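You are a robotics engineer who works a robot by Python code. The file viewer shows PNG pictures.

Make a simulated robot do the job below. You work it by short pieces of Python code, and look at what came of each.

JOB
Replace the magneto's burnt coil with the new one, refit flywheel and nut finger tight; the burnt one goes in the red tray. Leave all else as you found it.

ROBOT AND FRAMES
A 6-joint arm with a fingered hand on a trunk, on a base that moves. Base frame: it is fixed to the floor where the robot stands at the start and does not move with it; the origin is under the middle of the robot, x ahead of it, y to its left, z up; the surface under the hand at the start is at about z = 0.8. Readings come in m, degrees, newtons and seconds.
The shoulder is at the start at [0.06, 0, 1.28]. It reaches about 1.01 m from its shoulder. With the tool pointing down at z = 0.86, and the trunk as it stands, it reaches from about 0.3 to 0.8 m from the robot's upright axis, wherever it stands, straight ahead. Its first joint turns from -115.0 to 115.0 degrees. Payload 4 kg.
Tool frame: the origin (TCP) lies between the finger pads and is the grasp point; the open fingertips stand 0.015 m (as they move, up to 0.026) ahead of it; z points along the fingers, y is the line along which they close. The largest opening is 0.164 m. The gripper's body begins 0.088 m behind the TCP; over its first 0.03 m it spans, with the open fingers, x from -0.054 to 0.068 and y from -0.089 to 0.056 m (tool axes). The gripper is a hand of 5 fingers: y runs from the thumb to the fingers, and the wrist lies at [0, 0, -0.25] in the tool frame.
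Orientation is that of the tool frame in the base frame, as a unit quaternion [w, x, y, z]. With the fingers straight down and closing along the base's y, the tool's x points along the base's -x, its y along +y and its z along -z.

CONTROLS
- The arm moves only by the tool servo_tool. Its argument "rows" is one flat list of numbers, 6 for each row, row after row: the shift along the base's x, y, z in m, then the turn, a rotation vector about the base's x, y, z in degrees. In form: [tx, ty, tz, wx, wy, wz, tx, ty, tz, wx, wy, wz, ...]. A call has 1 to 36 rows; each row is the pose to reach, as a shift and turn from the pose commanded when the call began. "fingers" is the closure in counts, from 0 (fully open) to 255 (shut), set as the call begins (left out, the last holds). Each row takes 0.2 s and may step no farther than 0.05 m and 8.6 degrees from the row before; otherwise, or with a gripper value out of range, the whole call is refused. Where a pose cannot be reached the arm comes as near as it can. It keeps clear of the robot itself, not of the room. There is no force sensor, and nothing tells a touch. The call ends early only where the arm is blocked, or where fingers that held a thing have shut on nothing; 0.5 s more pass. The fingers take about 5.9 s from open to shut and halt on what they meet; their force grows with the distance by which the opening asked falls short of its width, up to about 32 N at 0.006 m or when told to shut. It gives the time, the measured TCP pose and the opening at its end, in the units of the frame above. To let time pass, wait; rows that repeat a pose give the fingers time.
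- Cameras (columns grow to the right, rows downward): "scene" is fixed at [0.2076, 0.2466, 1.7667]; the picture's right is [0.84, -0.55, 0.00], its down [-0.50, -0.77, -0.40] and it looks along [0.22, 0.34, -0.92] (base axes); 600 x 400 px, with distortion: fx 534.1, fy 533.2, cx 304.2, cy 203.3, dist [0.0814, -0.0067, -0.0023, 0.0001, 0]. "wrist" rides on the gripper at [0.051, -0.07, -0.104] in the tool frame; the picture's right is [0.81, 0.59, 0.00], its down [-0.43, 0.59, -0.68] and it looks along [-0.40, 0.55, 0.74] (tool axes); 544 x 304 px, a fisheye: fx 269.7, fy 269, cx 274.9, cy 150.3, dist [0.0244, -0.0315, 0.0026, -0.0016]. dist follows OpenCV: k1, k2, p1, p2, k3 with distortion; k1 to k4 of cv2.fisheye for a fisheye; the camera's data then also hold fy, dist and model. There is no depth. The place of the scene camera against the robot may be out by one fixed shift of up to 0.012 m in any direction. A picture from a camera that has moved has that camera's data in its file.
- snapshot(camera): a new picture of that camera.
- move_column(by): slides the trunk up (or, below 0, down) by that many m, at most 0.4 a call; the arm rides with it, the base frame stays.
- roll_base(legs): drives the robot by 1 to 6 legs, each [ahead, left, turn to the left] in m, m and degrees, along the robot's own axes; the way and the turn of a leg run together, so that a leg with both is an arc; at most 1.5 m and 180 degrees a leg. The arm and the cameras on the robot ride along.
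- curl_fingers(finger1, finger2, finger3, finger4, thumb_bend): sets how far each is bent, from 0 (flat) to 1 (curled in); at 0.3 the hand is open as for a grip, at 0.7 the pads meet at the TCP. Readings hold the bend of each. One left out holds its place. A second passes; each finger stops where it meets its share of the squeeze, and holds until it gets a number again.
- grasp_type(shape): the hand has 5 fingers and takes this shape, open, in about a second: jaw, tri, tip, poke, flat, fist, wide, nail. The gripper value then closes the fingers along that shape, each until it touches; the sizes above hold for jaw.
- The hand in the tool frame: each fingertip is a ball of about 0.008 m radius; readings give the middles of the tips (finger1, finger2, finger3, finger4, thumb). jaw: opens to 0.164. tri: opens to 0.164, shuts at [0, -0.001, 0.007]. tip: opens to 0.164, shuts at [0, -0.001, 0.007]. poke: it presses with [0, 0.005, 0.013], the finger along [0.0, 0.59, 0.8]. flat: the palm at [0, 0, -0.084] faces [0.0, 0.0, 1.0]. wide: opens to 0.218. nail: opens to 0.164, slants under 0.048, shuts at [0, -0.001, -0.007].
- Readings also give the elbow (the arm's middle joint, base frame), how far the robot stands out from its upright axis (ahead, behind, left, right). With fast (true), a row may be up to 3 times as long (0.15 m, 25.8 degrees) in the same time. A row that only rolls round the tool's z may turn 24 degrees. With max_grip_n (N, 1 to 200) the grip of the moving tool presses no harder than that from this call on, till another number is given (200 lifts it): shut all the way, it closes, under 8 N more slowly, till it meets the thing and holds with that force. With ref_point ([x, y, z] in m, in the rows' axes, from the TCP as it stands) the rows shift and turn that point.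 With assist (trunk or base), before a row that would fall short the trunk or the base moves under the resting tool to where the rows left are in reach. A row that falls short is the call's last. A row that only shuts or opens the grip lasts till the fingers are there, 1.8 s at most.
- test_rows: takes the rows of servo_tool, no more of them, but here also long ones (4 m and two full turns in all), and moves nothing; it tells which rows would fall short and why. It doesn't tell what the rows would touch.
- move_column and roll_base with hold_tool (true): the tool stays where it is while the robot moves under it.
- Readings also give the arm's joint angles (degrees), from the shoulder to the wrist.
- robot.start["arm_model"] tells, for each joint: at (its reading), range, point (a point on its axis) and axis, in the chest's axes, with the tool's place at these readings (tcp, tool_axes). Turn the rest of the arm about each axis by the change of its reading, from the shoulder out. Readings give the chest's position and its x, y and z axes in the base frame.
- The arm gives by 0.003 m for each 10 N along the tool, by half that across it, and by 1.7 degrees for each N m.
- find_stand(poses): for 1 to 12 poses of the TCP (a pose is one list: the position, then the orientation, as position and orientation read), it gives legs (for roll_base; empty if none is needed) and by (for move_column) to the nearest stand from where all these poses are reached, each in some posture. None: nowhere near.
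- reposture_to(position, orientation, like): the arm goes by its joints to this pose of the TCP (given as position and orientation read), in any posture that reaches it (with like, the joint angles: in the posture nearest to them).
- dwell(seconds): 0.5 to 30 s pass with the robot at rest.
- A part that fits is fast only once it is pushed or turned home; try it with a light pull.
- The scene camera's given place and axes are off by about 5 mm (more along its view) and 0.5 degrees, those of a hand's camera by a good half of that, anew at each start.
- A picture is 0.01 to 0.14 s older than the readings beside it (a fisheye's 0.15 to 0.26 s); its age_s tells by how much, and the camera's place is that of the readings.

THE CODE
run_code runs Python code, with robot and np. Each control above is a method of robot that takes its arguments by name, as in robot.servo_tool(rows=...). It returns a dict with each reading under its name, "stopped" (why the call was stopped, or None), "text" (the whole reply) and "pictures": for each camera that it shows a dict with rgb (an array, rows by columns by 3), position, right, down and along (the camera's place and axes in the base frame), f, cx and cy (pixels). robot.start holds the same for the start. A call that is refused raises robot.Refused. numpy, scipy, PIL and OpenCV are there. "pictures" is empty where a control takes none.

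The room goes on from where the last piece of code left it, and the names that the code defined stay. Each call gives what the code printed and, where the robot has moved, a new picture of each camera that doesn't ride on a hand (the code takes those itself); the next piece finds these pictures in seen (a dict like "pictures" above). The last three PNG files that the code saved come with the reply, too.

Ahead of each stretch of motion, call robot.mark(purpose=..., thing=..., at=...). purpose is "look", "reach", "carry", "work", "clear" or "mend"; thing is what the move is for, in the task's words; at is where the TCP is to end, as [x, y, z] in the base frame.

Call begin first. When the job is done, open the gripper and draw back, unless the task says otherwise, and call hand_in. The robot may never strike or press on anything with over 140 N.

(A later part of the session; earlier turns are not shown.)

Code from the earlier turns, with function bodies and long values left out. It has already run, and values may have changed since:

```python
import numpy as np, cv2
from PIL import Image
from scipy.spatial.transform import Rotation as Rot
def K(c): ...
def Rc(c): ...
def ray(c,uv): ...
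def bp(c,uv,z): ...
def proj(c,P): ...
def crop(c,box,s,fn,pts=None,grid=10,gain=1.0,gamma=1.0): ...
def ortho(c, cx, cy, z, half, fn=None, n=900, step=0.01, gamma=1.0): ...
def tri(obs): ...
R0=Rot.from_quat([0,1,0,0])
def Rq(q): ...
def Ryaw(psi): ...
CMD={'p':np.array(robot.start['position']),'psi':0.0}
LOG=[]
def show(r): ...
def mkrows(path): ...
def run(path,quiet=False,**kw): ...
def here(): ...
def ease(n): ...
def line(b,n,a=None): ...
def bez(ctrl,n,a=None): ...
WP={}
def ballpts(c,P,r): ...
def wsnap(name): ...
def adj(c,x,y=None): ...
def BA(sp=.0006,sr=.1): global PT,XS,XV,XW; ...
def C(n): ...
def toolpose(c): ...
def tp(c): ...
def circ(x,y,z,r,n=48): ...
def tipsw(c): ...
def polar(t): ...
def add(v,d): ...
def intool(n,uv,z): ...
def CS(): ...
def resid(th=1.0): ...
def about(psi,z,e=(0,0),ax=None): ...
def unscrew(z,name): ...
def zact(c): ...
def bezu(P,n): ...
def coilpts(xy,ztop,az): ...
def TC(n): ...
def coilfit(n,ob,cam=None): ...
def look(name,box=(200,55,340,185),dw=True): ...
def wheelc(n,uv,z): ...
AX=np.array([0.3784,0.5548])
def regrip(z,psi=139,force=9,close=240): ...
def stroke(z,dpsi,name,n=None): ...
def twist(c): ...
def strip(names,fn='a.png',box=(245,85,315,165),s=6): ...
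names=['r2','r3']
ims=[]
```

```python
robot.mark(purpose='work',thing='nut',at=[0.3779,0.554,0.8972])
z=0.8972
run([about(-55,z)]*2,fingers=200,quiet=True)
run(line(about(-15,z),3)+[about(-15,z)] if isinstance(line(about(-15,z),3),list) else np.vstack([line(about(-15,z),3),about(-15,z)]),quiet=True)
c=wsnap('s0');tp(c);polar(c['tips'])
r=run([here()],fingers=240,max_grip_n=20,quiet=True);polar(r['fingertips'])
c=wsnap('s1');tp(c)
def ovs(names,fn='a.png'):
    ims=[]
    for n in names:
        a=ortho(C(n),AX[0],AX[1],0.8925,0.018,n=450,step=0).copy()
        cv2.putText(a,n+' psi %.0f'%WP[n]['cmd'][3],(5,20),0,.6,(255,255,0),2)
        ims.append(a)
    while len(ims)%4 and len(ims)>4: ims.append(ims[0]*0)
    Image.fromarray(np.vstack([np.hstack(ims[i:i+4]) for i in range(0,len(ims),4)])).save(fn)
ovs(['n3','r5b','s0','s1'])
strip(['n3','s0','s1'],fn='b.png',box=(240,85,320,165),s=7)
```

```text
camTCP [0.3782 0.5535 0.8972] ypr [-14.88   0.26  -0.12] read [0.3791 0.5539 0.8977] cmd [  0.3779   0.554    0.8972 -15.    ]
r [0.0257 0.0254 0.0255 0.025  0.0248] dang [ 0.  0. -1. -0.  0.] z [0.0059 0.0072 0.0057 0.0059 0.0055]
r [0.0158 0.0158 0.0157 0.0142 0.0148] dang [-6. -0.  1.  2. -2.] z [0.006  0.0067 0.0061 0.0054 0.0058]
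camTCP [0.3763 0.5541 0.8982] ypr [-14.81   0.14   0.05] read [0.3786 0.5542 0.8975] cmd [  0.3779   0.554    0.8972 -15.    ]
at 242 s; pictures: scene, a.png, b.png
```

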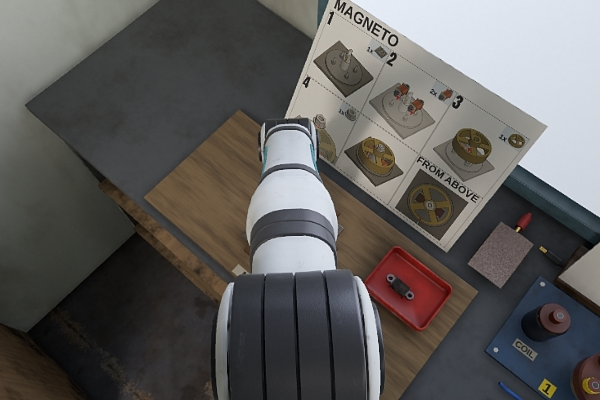

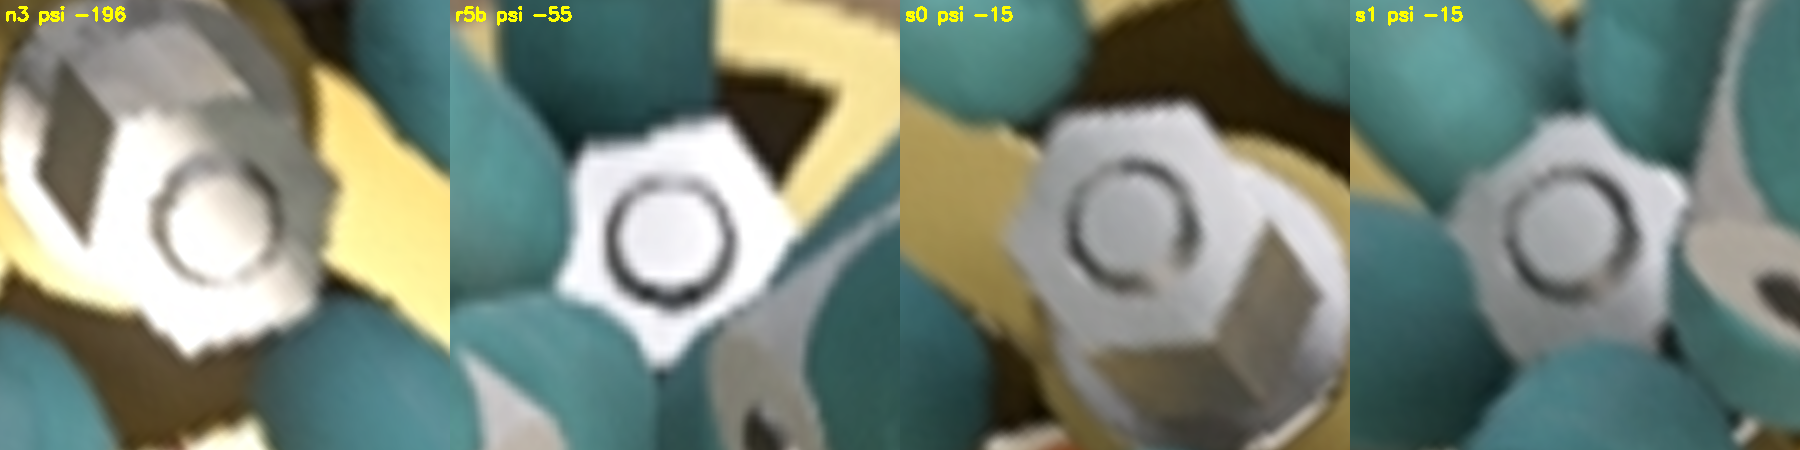

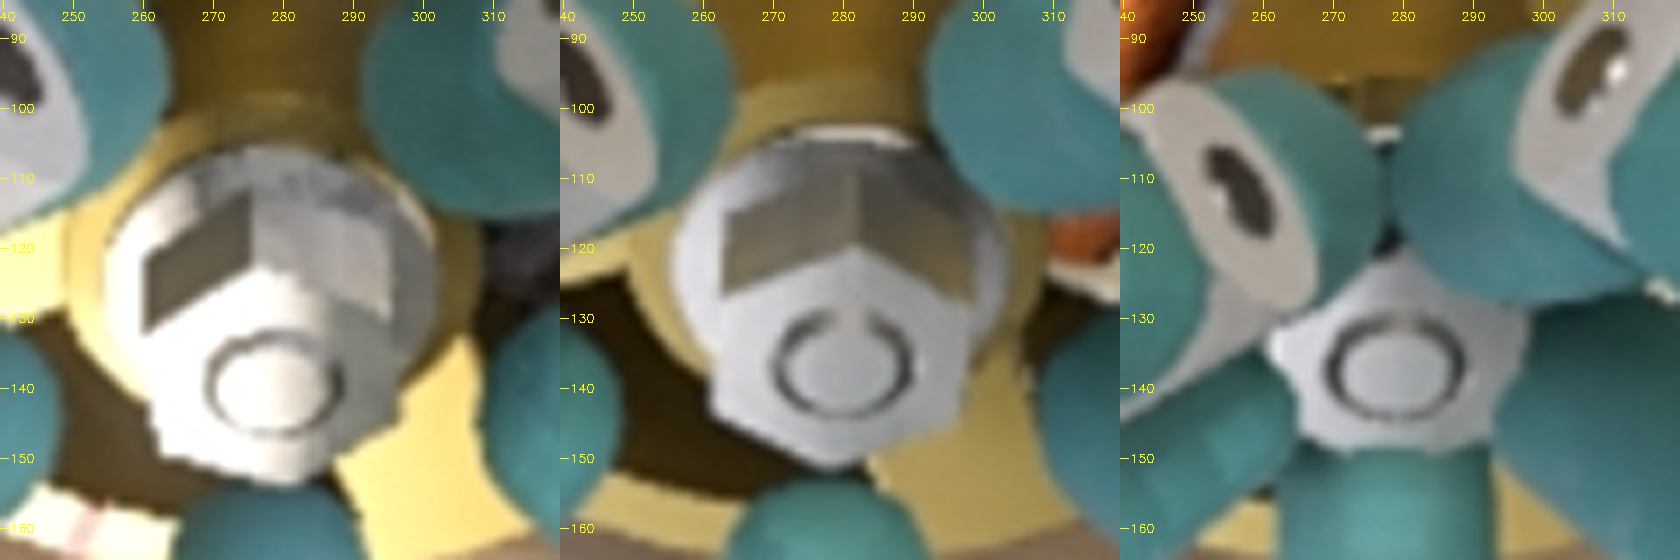

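```python
names=['s1']
for i in range(2):
    nm=f's{i+2}'
    stroke(CMD['p'][2],16,nm,n=2)
    names.append(nm)
    print('psi',CMD['psi'],'twist',twist(WP[nm]))
    if twist(WP[nm])<-25: break
ovs(names);strip(names,fn='b.png')
```

```text
r [0.0163 0.0168 0.0151 0.0131 0.0148] dang [ -5. -11. -13. -12.  -2.] z [0.006  0.007  0.0063 0.0058 0.0058]
camTCP [0.377  0.555  0.8966] ypr [-30.55  -0.01   0.34] read [0.3774 0.5538 0.8971] cmd [  0.3779   0.554    0.8971 -31.    ]
psi -31.0 twist -10.618735710558752
r [0.0147 0.0149 0.0151 0.0163 0.0148] dang [ -6. -13. -13.  -7.  -2.] z [0.0045 0.0058 0.0063 0.0061 0.0058]
camTCP [0.3769 0.5567 0.8973] ypr [-46.36   0.36   0.19] read [0.3791 0.5558 0.8969] cmd [  0.3779   0.554    0.8971 -47.    ]
psi -47.0 twist -9.918978078591834
at 245 s; pictures: scene, a.png, b.png
```

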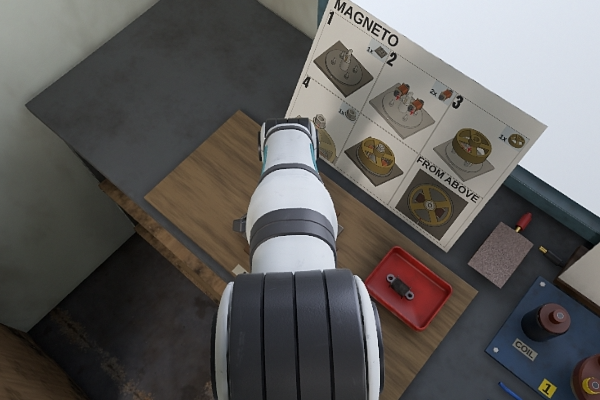

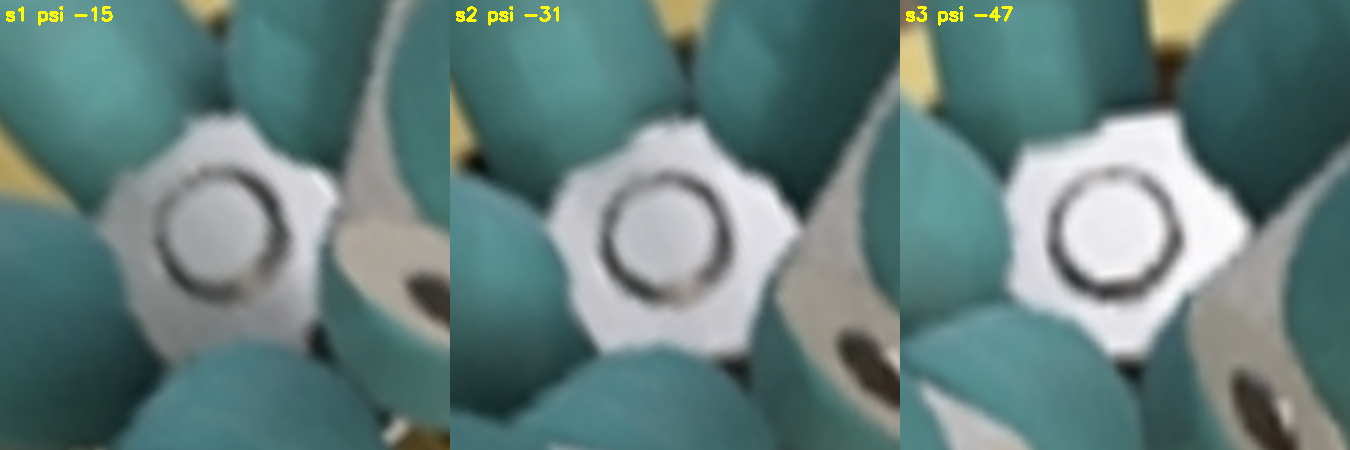

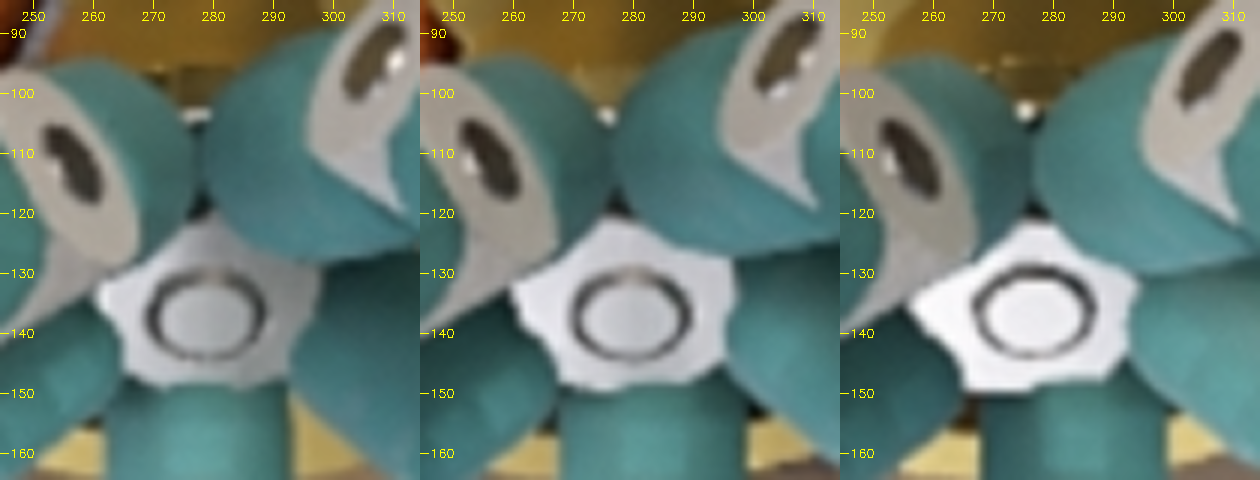

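```python
nn=['n3','n4','n5','n5b','n6','n7','n80','n81','n9','n10','n11','n12']
for n in nn:
    c=WP[n];print(n,c.get('cmd'),'tw %.0f'%twist(c),c.get('t'));polar(c['tips'])
ovs(nn)
print(WP['n3'].keys())
for i,r in enumerate(LOG[:40]):
    q=r['orientation'];
    try:
        psi=(Rot.from_quat([q[1],q[2],q[3],q[0]])*R0.inv()).as_euler('zyx',degrees=True)[0]
        print(i,r['time_s'],np.round(r['position'],4),'psi %.0f'%psi,'w',r['width'],'tw %.0f'%twist({'tips':r['fingertips']}))
    except Exception as e: print(i,e)
```

```text
n3 [   0.379     0.5547    0.896  -196.    ] tw -1 None
r [0.026  0.0256 0.0258 0.0259 0.0263] dang [-0. -0. -2. -0.  0.] z [0.0066 0.0072 0.0068 0.0068 0.0071]
n4 [   0.378     0.5535    0.895  -196.    ] tw 1 None
r [0.0183 0.0157 0.0175 0.0198 0.0164] dang [-1. -2.  4.  1.  0.] z [0.0081 0.0082 0.0077 0.0083 0.006 ]
n5 [  0.378    0.5535   0.895  -76.    ] tw 72 None
r [0.0141 0.0156 0.0154 0.0172 0.0119] dang [91. 86. 70. 39.  4.] z [-0.0041 -0.0039 -0.0011  0.0048  0.0039]
n5b [  0.378    0.5535   0.895  -76.    ] tw 72 None
r [0.0141 0.0156 0.0154 0.0172 0.0119] dang [91. 86. 70. 39.  4.] z [-0.0041 -0.0039 -0.0011  0.0048  0.0039]
n6 [  0.3795   0.5543   0.895  -76.    ] tw 1 None
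r [0.0262 0.026  0.0258 0.0245 0.0263] dang [ 1.  0.  0.  0. -1.] z [0.0068 0.0071 0.0072 0.0071 0.0062]
n7 [ 0.3795  0.5543  0.895  14.    ] tw 29 None
r [0.0223 0.0146 0.0121 0.013  0.0158] dang [41. 35. 24. 17.  1.] z [0.0057 0.0034 0.0043 0.0049 0.0059]
n80 [ 0.3795  0.5543  0.895  39.    ] tw 28 None
r [0.0191 0.0146 0.0132 0.0129 0.0158] dang [43. 35. 22. 11.  1.] z [0.0047 0.0034 0.004  0.0045 0.0059]
n81 [ 0.3795  0.5543  0.895  64.    ] tw 27 None
r [0.0191 0.0163 0.0123 0.0129 0.0158] dang [43. 35. 20. 11.  1.] z [0.0047 0.0044 0.0042 0.0045 0.0059]
n9 [  0.3752   0.555    0.8955 139.    ] tw 28 None
r [0.0196 0.0149 0.0123 0.0123 0.0158] dang [41. 36. 20. 15.  1.] z [0.005  0.0038 0.0042 0.0052 0.0059]
n10 [  0.3781   0.5538   0.8965 139.    ] tw 1 None
r [0.0262 0.0249 0.0254 0.027  0.0268] dang [-0.  1.  0.  2. -0.] z [0.0059 0.0064 0.0059 0.0062 0.0058]
n11 [   0.3781    0.5538    0.8965 -199.    ] tw 1 None
r [0.0262 0.0249 0.0254 0.027  0.0268] dang [-0.  1.  0.  2. -0.] z [0.0059 0.0064 0.0059 0.0062 0.0058]
n12 [  0.3758   0.5548   0.9005 139.    ] tw -1 None
r [0.0158 0.0156 0.016  0.0165 0.0153] dang [-3.  0. -1.  1.  0.] z [0.0057 0.0061 0.0053 0.005  0.0047]
dict_keys(['position', 'right', 'down', 'along', 'f', 'cx', 'cy', 'fy', 'dist', 'model', 'age_s', 'rgb', 'tp', 'tq', 'tips', 'cmd'])
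0 5.0 [0.3841 0.561  0.9652] psi -110 w 0.1246 tw 0
1 8.0 [0.3844 0.5554 0.9365] psi 166 w 0.0601 tw 0
2 9.6 [0.3795 0.5564 0.8973] psi 164 w 0.0355 tw -1
3 10.9 [0.3777 0.5561 0.8967] psi 164 w 0.0166 tw 1
4 13.1 [0.3769 0.554  0.8961] psi -76 w 0.0169 tw 72
5 14.9 [0.3794 0.5551 0.8938] psi -76 w 0.0367 tw 1
6 16.1 [0.3792 0.5548 0.8975] psi -76 w 0.017 tw -1
7 17.9 [0.3817 0.5576 0.8963] psi 14 w 0.0175 tw 29
8 18.6 [0.3802 0.5589 0.8956] psi 39 w 0.0175 tw 28
9 19.5 [0.3787 0.56   0.8958] psi 64 w 0.0182 tw 27
10 20.9 [0.3736 0.5564 0.8955] psi 139 w 0.0183 tw 28
11 22.9 [0.3776 0.552  0.8963] psi 139 w 0.0374 tw 1
12 26.9 [0.377  0.5546 0.8969] psi 161 w 0.0374 tw 1
13 28.0 [0.377  0.5543 0.8964] psi 161 w 0.0206 tw 1
14 32.4 [0.3769 0.5546 0.8991] psi 139 w 0.0212 tw -1
15 33.0 [0.377  0.5545 0.8993] psi 139 w 0.0212 tw -1
16 34.0 [0.3782 0.5533 0.8957] psi 139 w 0.0324 tw -2
17 38.1 [0.3773 0.5547 0.8955] psi 161 w 0.036 tw -0
18 39.4 [0.379  0.5535 0.898 ] psi 161 w 0.0178 tw 0
19 43.5 [0.3782 0.554  0.8997] psi 139 w 0.0185 tw -0
20 43.9 [0.3775 0.5542 0.8995] psi 139 w 0.0178 tw -2
21 44.9 [0.3767 0.5545 0.8993] psi 139 w 0.0297 tw -0
22 49.0 [0.3781 0.5524 0.8994] psi 161 w 0.035 tw -0
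23 50.3 [0.3778 0.5544 0.9   ] psi 161 w 0.0175 tw 0
24 54.5 [0.3776 0.5545 0.9012] psi 139 w 0.0173 tw 0
25 55.4 [0.3772 0.5554 0.9019] psi 139 w 0.022 tw -1
26 59.5 [0.3776 0.5555 0.902 ] psi 161 w 0.0363 tw -0
27 60.6 [0.3778 0.555  0.8998] psi 161 w 0.02 tw -0
28 64.7 [0.3774 0.5537 0.9074] psi 139 w 0.0206 tw -0
29 67.8 [0.3553 0.4194 0.838 ] psi 100 w 0.0212 tw 1
30 68.9 [0.356  0.4216 0.8258] psi 100 w 0.0212 tw 1
31 70.6 [0.3561 0.4214 0.8256] psi 100 w 0.0393 tw -1
32 75.7 [0.3768 0.5538 0.9147] psi -38 w 0.134 tw -0
33 77.3 [0.378  0.5533 0.85  ] psi -34 w 0.134 tw -0
34 78.9 [0.3782 0.5537 0.85  ] psi -34 w 0.1026 tw 1
35 80.4 [0.3782 0.5548 0.8665] psi -36 w 0.1024 tw 1
36 84.9 [0.2744 0.6777 0.835 ] psi -37 w 0.1024 tw 1
37 86.2 [0.2738 0.6765 0.8333] psi -37 w 0.1244 tw -0
38 91.6 [0.3863 0.5282 0.9163] psi 106 w 0.1294 tw -0
39 92.5 [0.3863 0.5281 0.9163] psi 106 w 0.1625 tw 0
at 245 s; pictures: a.png
```

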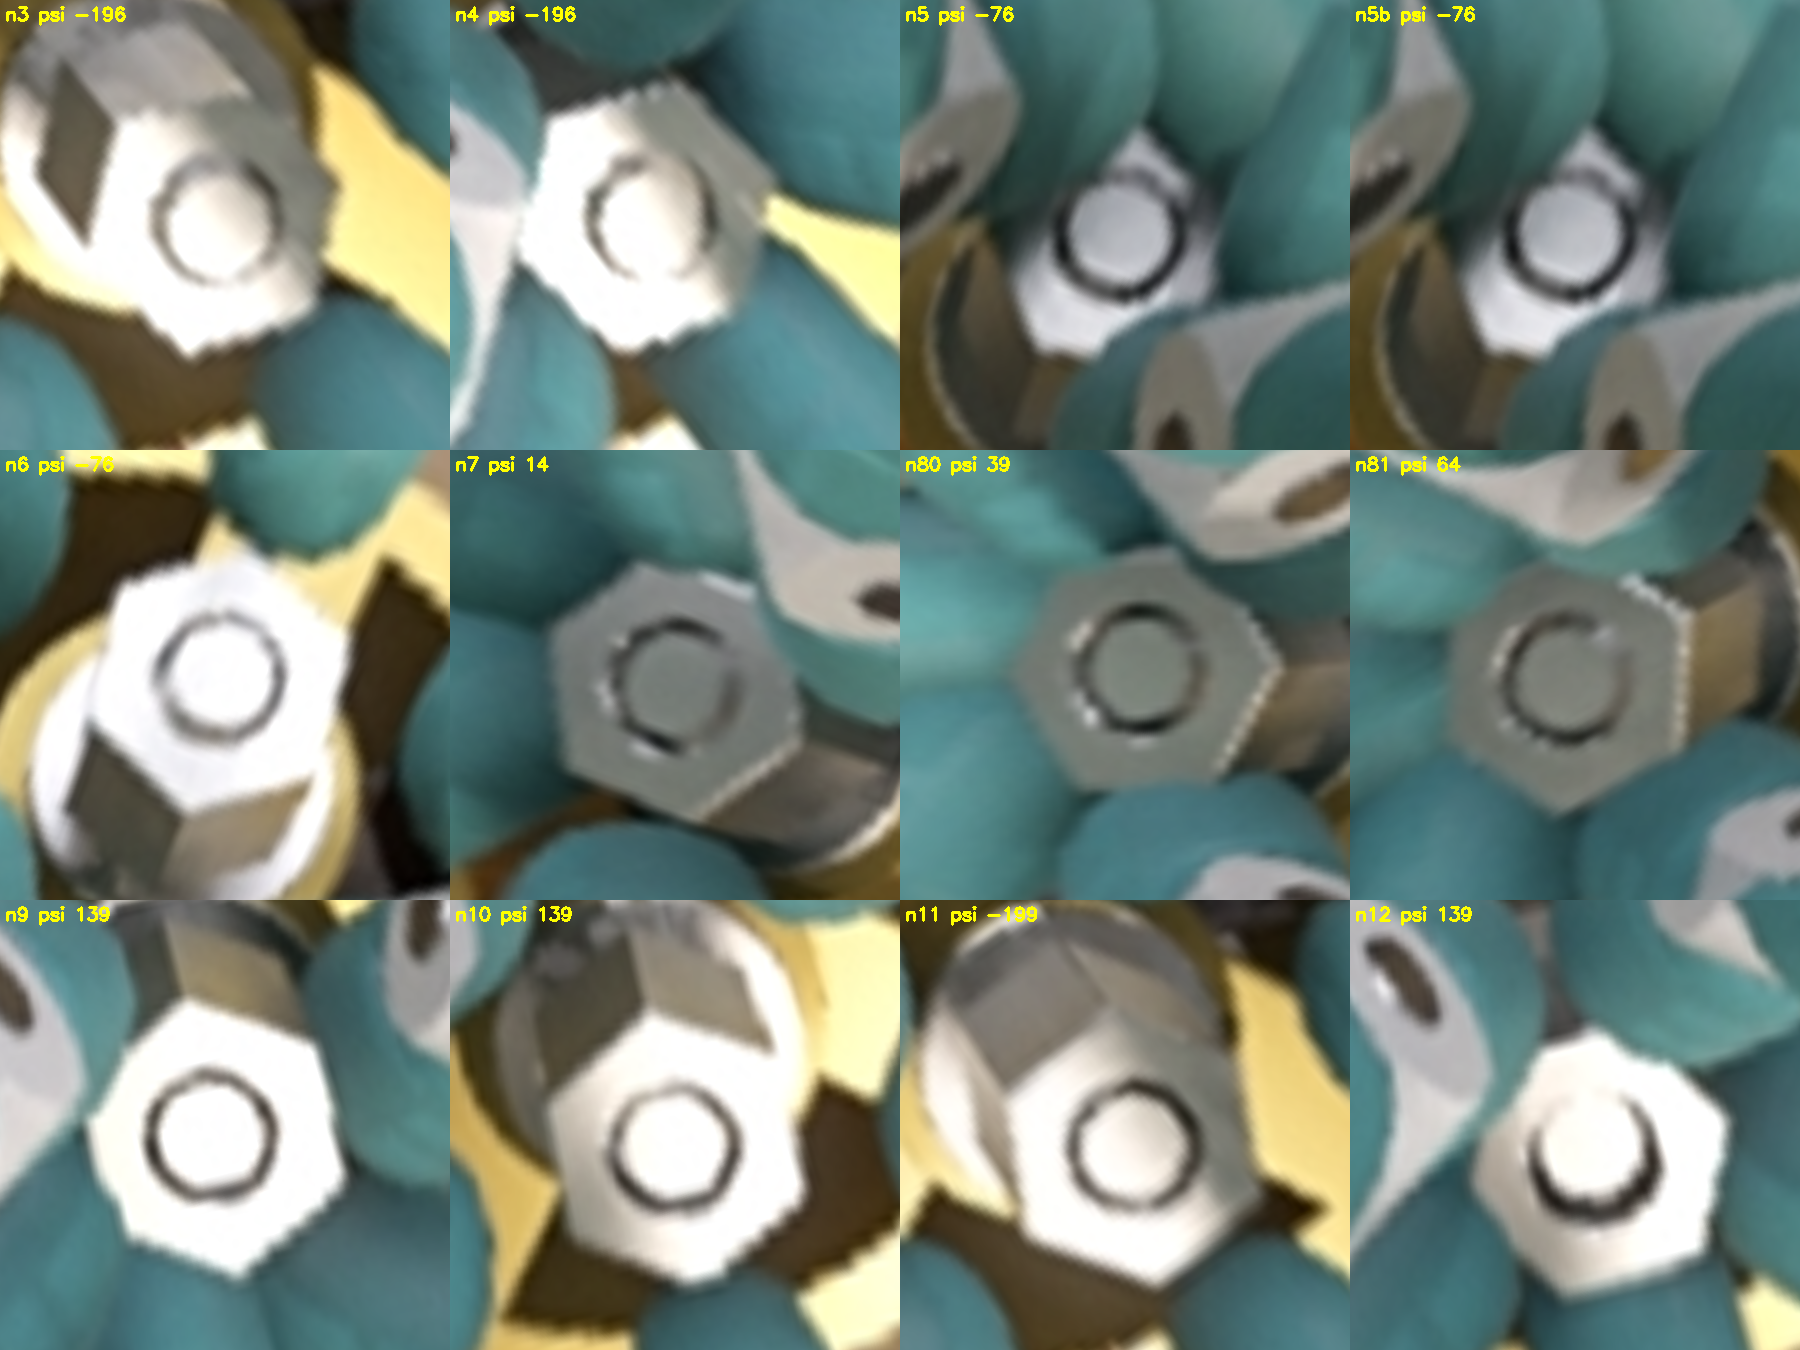

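```python
names=['s3']
for i in range(2):
    nm=f's{i+4}'
    p0=CMD['psi'];z=0.8968
    path=[about(p0-26*s,z) for s in (0.33,0.67,1,1)]
    r=run(path,fast=True,quiet=True,max_grip_n=10);polar(r['fingertips'])
    c=wsnap(nm);tp(c);names.append(nm)
    print('psi',CMD['psi'],'twist',twist(c))
    if abs(twist(c))>40 or np.linalg.norm(np.array(r['position'])-CMD['p'])>0.007: break
ovs(names);strip(names,fn='b.png')
```

```text
r [0.0114 0.013  0.0186 0.0163 0.0142] dang [ 11.   0. -17.  30.   0.] z [0.0027 0.0065 0.0068 0.0051 0.0057]
camTCP [0.3741 0.5603 0.8979] ypr [-72.47   0.11   0.48] read [0.3758 0.5598 0.8981] cmd [  0.3779   0.554    0.8968 -73.    ]
psi -73.0 twist 6.014779374970573
r [0.0116 0.0135 0.016  0.0155 0.0142] dang [-3.  2. -8. 20.  0.] z [0.0041 0.0058 0.0063 0.0048 0.0057]
camTCP [0.3773 0.5574 0.8972] ypr [-98.87   0.07   0.58] read [0.3769 0.5576 0.8992] cmd [  0.3779   0.554    0.8968 -99.    ]
psi -99.0 twist 2.6663613756469076
at 247 s; pictures: scene, a.png, b.png
```

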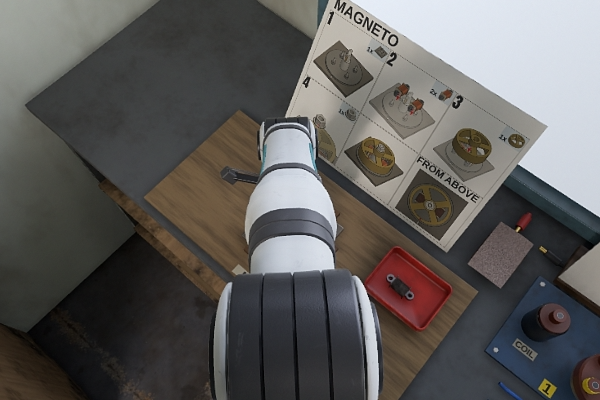

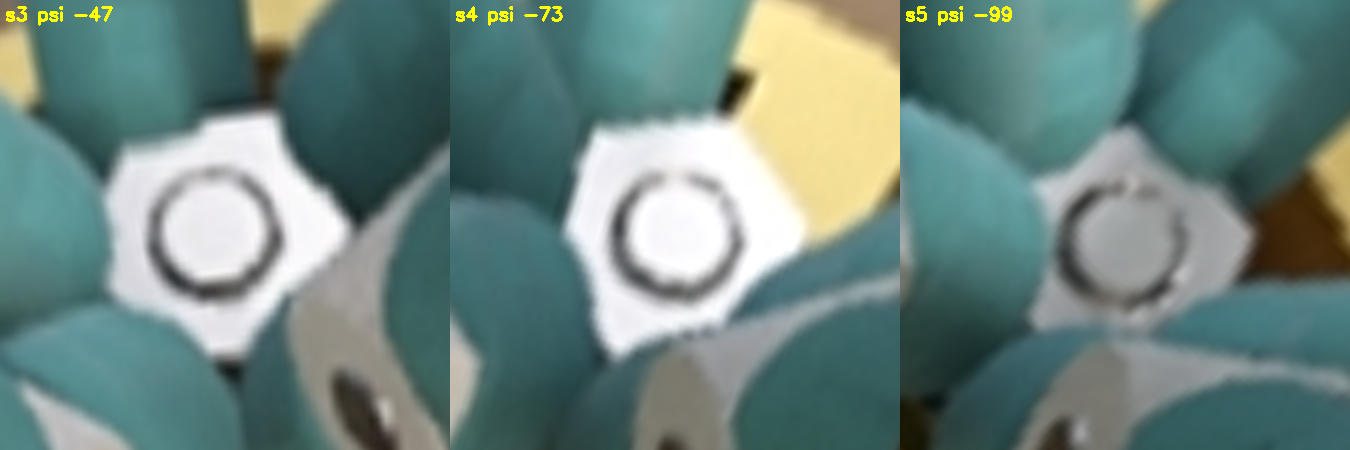

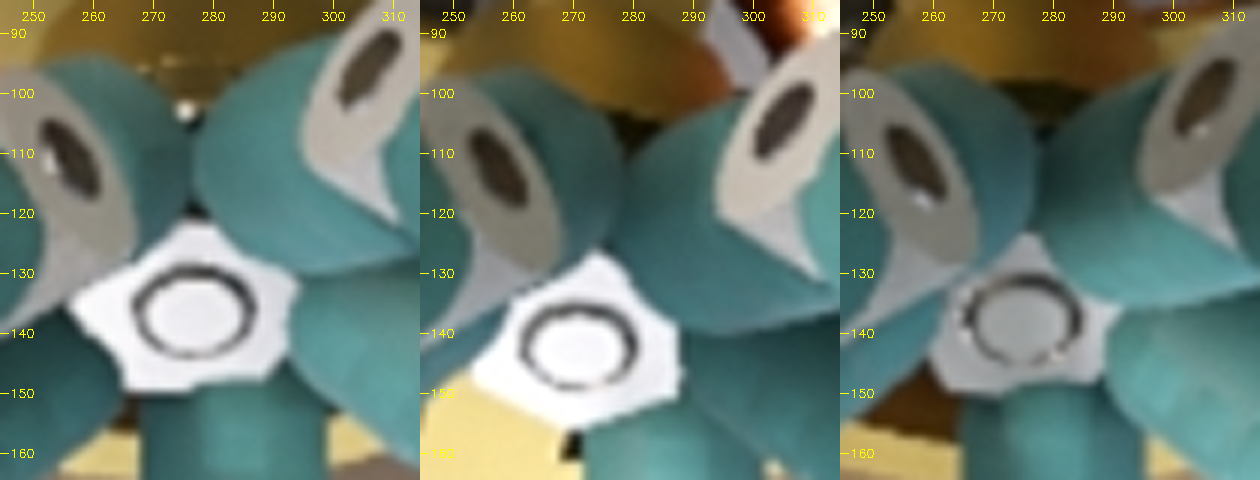

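```python
for i,r in enumerate(LOG):
    if r['time_s']<178: continue
    q=r['orientation'];
    psi=(Rot.from_quat([q[1],q[2],q[3],q[0]])*R0.inv()).as_euler('zyx',degrees=True)[0]
    if psi>145: psi-=360
    print(i,r['time_s'],np.round(r['position'],4),'psi %.0f'%psi,'w',r['width'],'tw %.0f'%twist({'tips':r['fingertips']}))
ovs(['m3','m4','m5','m6','m7','m8','m9','q0','q1','r00','r0','s0'])
ovs(['n11','n12','n13','n14a','n14','n15','n16a','n16','n17a','n17'],fn='b.png')
```

```text
82 178.3 [0.3529 0.4193 0.8294] psi 100 w 0.0404 tw -0
83 178.9 [0.357  0.4204 0.8279] psi 100 w 0.0404 tw -0
84 180.1 [0.3569 0.4203 0.828 ] psi 100 w 0.019 tw 1
85 184.1 [0.3776 0.5541 0.9138] psi 139 w 0.0191 tw 1
86 186.0 [0.3776 0.5547 0.9024] psi 139 w 0.0188 tw 1
87 190.2 [0.3775 0.5551 0.9005] psi -199 w 0.0184 tw 1
88 191.0 [0.3761 0.554  0.9011] psi -199 w 0.0213 tw 1
89 195.2 [0.3781 0.5546 0.8988] psi 139 w 0.0365 tw -0
90 196.4 [0.3772 0.5546 0.9   ] psi 139 w 0.018 tw -1
91 200.5 [0.3779 0.5541 0.8992] psi -199 w 0.0165 tw 1
92 202.0 [0.3787 0.5543 0.8987] psi -199 w 0.0358 tw -0
93 206.1 [0.3776 0.5547 0.8992] psi 139 w 0.0358 tw -0
94 207.4 [0.3775 0.5543 0.8996] psi 139 w 0.0175 tw -0
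95 211.5 [0.3775 0.555  0.898 ] psi -199 w 0.0182 tw -0
96 213.0 [0.3775 0.5555 0.898 ] psi -199 w 0.0373 tw 0
97 217.2 [0.377  0.5556 0.8977] psi 139 w 0.0373 tw 0
98 218.5 [0.3775 0.5557 0.8982] psi 139 w 0.0168 tw -0
99 221.9 [0.3765 0.5542 0.8965] psi -121 w 0.0157 tw -0
100 223.4 [0.3783 0.555  0.8966] psi -199 w 0.0162 tw 1
101 225.0 [0.3774 0.5554 0.8968] psi -199 w 0.0365 tw -0
102 228.6 [0.3774 0.5554 0.8963] psi 100 w 0.0365 tw -0
103 229.7 [0.3772 0.5549 0.8968] psi 100 w 0.0158 tw 0
104 230.5 [0.3776 0.5552 0.8966] psi 75 w 0.0159 tw -16
105 232.0 [0.3794 0.5542 0.8975] psi 75 w 0.0327 tw 0
106 233.3 [0.3779 0.5559 0.8959] psi 75 w 0.0165 tw -1
107 234.2 [0.3774 0.5557 0.8958] psi 45 w 0.0163 tw -1
108 235.0 [0.3787 0.5546 0.8959] psi 15 w 0.0161 tw -2
109 235.9 [0.3791 0.5546 0.8958] psi -15 w 0.0162 tw -7
110 237.0 [0.3781 0.5552 0.8974] psi -35 w 0.0163 tw -7
111 238.1 [0.3747 0.5565 0.8988] psi -55 w 0.0158 tw 6
112 239.6 [0.3782 0.5534 0.8969] psi -55 w 0.0358 tw -0
113 241.1 [0.3791 0.5539 0.8977] psi -15 w 0.0359 tw -0
114 242.4 [0.3786 0.5542 0.8975] psi -15 w 0.0164 tw -1
115 243.5 [0.3774 0.5538 0.8971] psi -31 w 0.0164 tw -11
116 244.7 [0.3791 0.5558 0.8969] psi -46 w 0.0163 tw -10
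117 245.9 [0.3758 0.5598 0.8981] psi -73 w 0.0164 tw 6
118 247.0 [0.3769 0.5576 0.8992] psi -99 w 0.0163 tw 3
at 247 s; pictures: a.png, b.png
```

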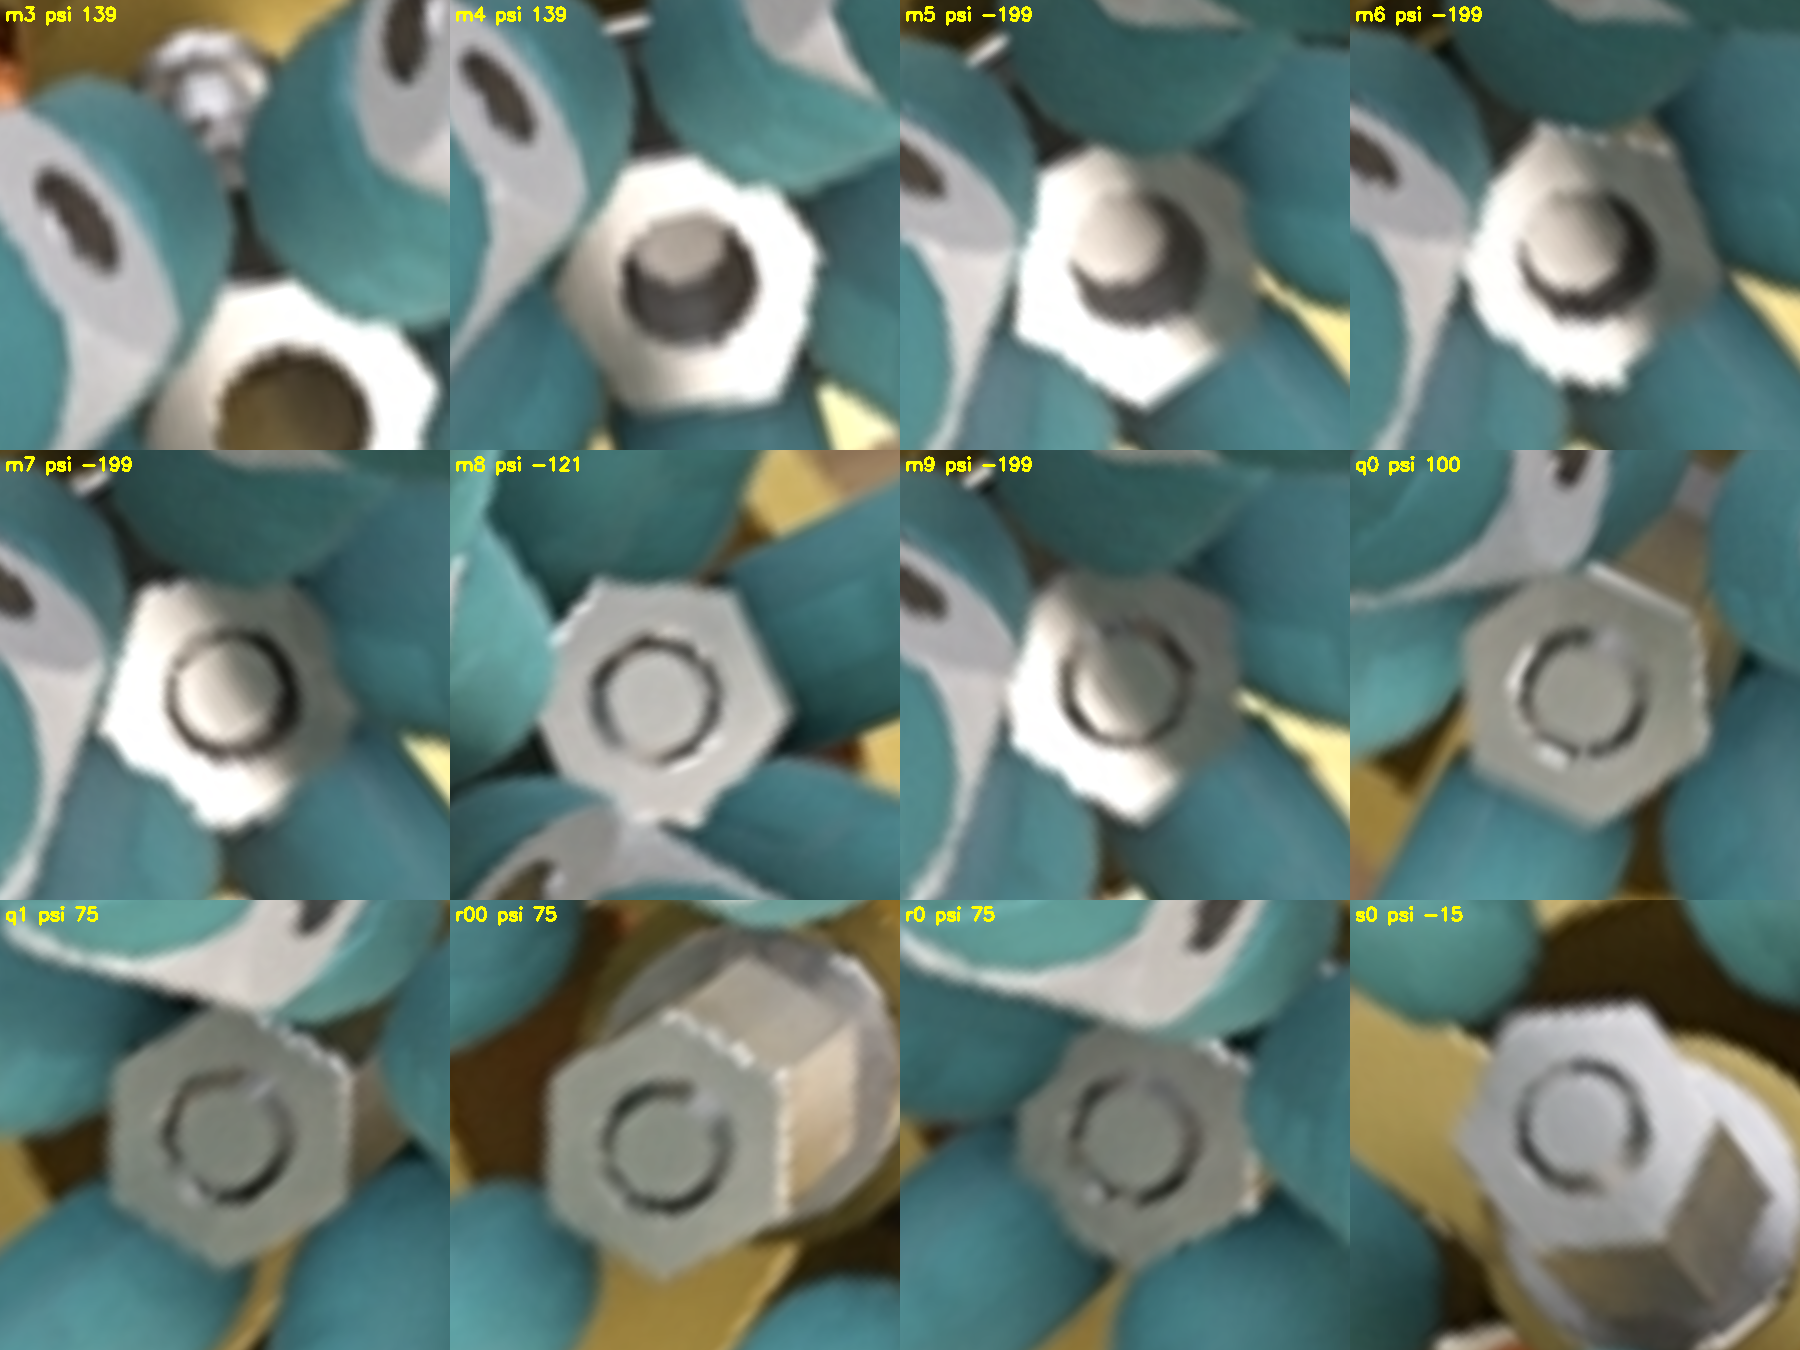

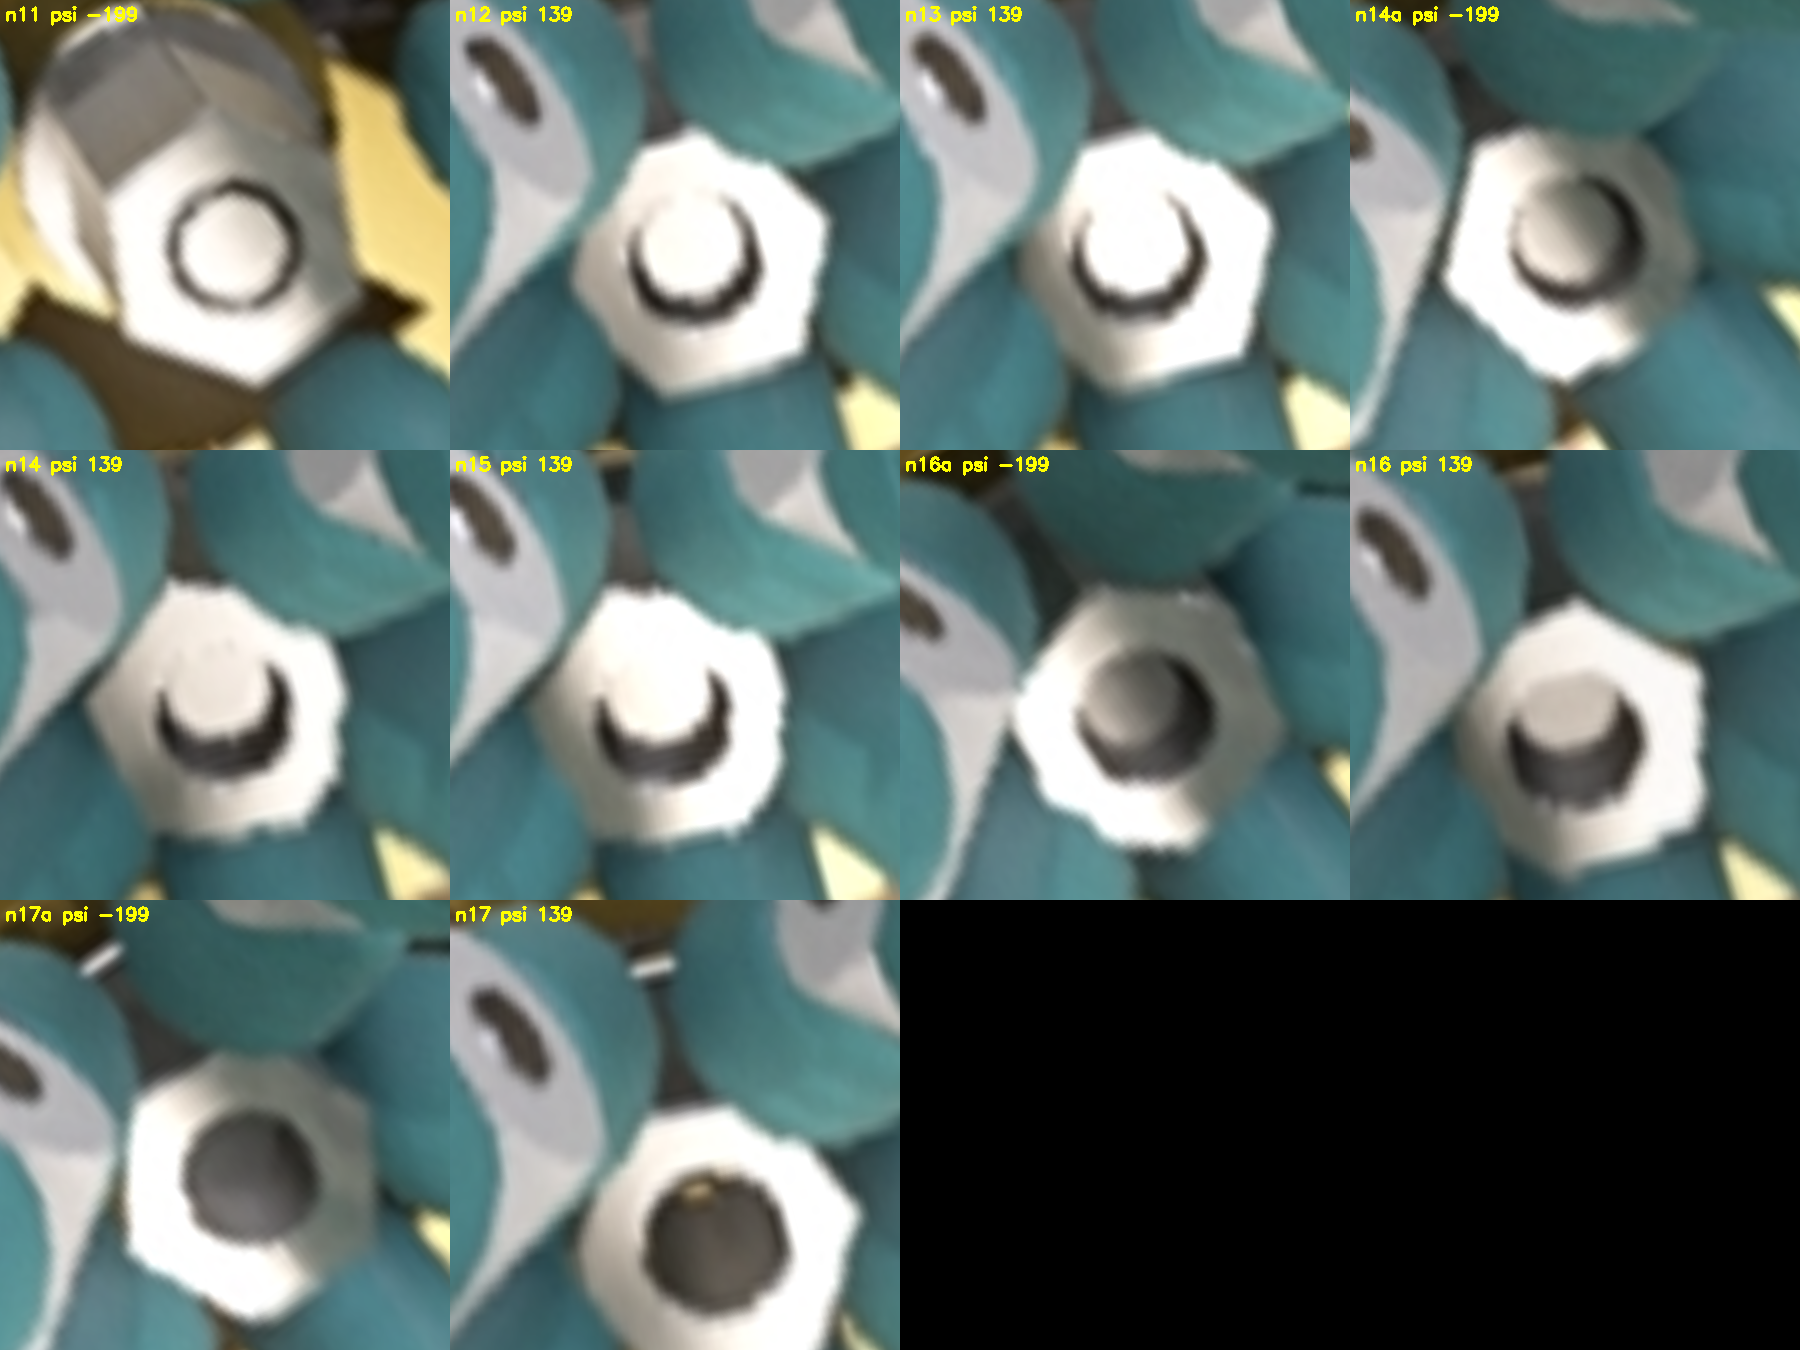

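```python
robot.mark(purpose='clear',thing='nut',at=[0.3779,0.554,0.897])
z=0.897
run([about(-99,z)]*2,fingers=200,quiet=True)
r=run([about(-91,z),about(-83,z),about(-76,z),about(-76,z)],quiet=True)
c=wsnap('u0');tp(c);polar(c['tips']);tp(WP['n6'])
for k in range(1,6): wsnap(f'u0_{k}')
ovs(['n6','u0']);strip(['n6','u0'],fn='b.png',box=(240,85,320,165),s=10)
```

```text
camTCP [0.3771 0.5548 0.8976] ypr [-75.9    0.29   0.08] read [0.3769 0.5541 0.8979] cmd [  0.3779   0.554    0.897  -76.    ]
r [0.0252 0.0263 0.0258 0.0254 0.0259] dang [-0.  1.  0. -1. -1.] z [0.0056 0.0066 0.0063 0.0053 0.0054]
camTCP [0.38   0.5552 0.8949] ypr [-75.85  -0.23   0.27] read [0.3794 0.5551 0.8938] cmd [  0.3795   0.5543   0.895  -76.    ]
at 250 s; pictures: scene, a.png, b.png
```

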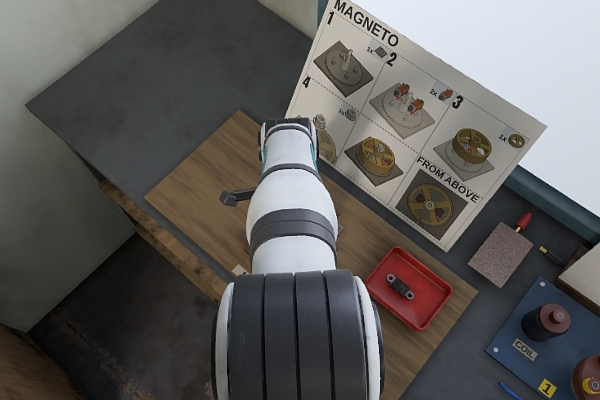

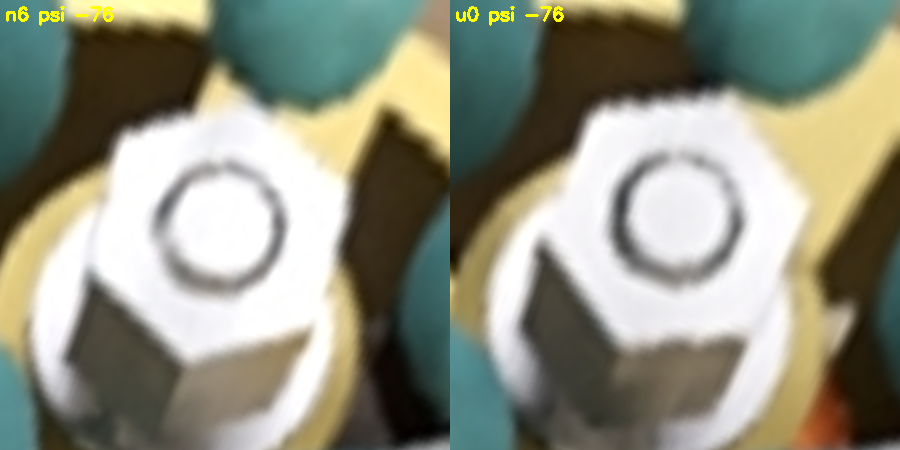

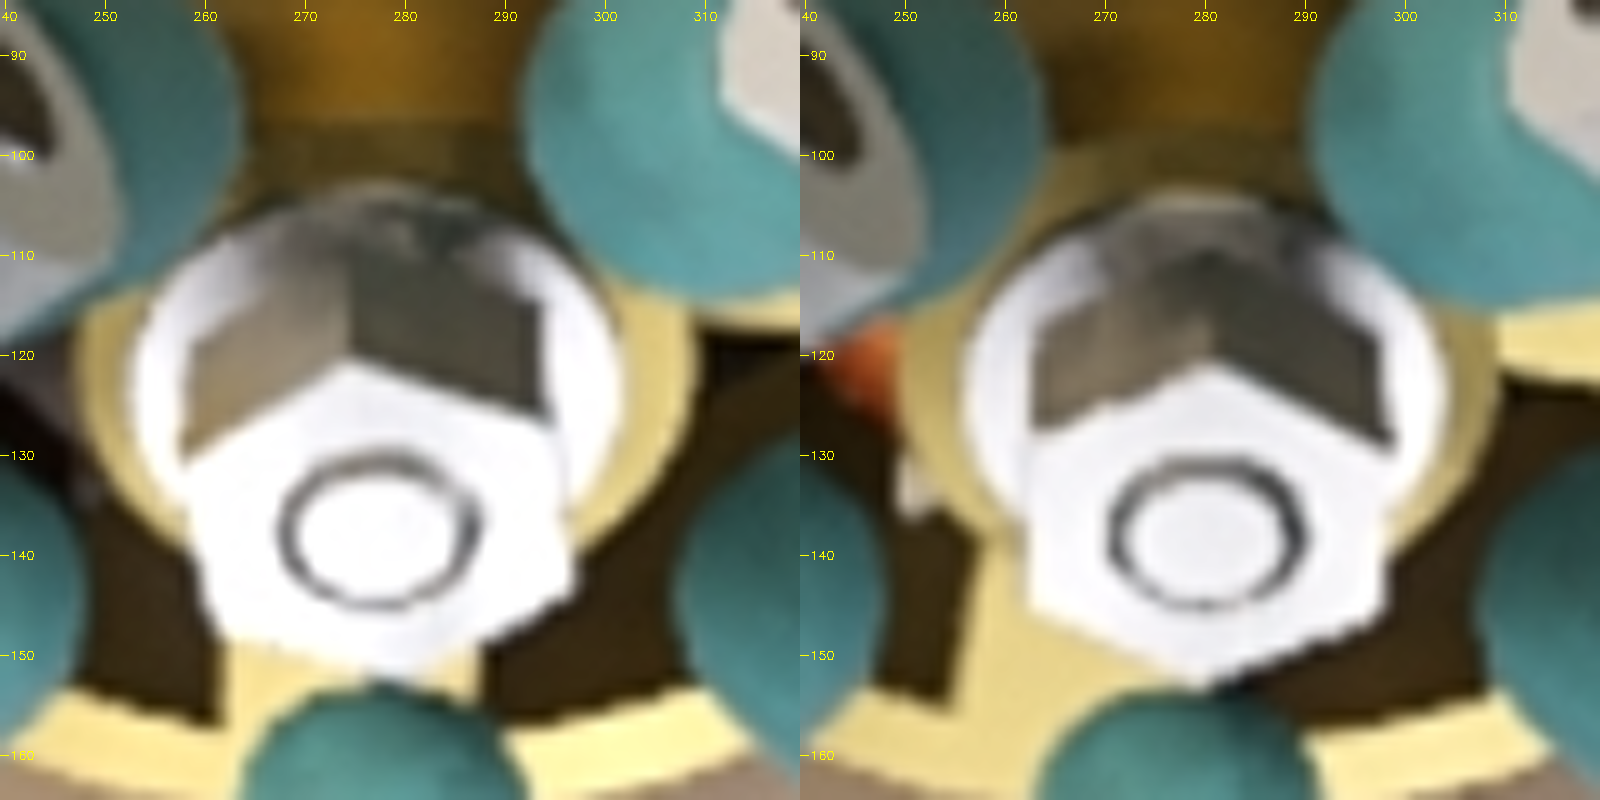

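```python
Image.fromarray(np.vstack([WP['n6']['rgb'],WP['u0']['rgb']])).resize((1360,1520),Image.BICUBIC).save('a.png')
ims=[]
for n in ['n1','n3','n6','n10','h4','m3','r0','u0']:
    a=ortho(C(n),AX[0],AX[1],0.872,0.085,n=450,step=0).copy()
    cv2.putText(a,n,(5,20),0,.6,(255,255,0),2);ims.append(a)
Image.fromarray(np.vstack([np.hstack(ims[:4]),np.hstack(ims[4:])])).save('b.png')
```

```text
at 250 s; pictures: a.png, b.png
```

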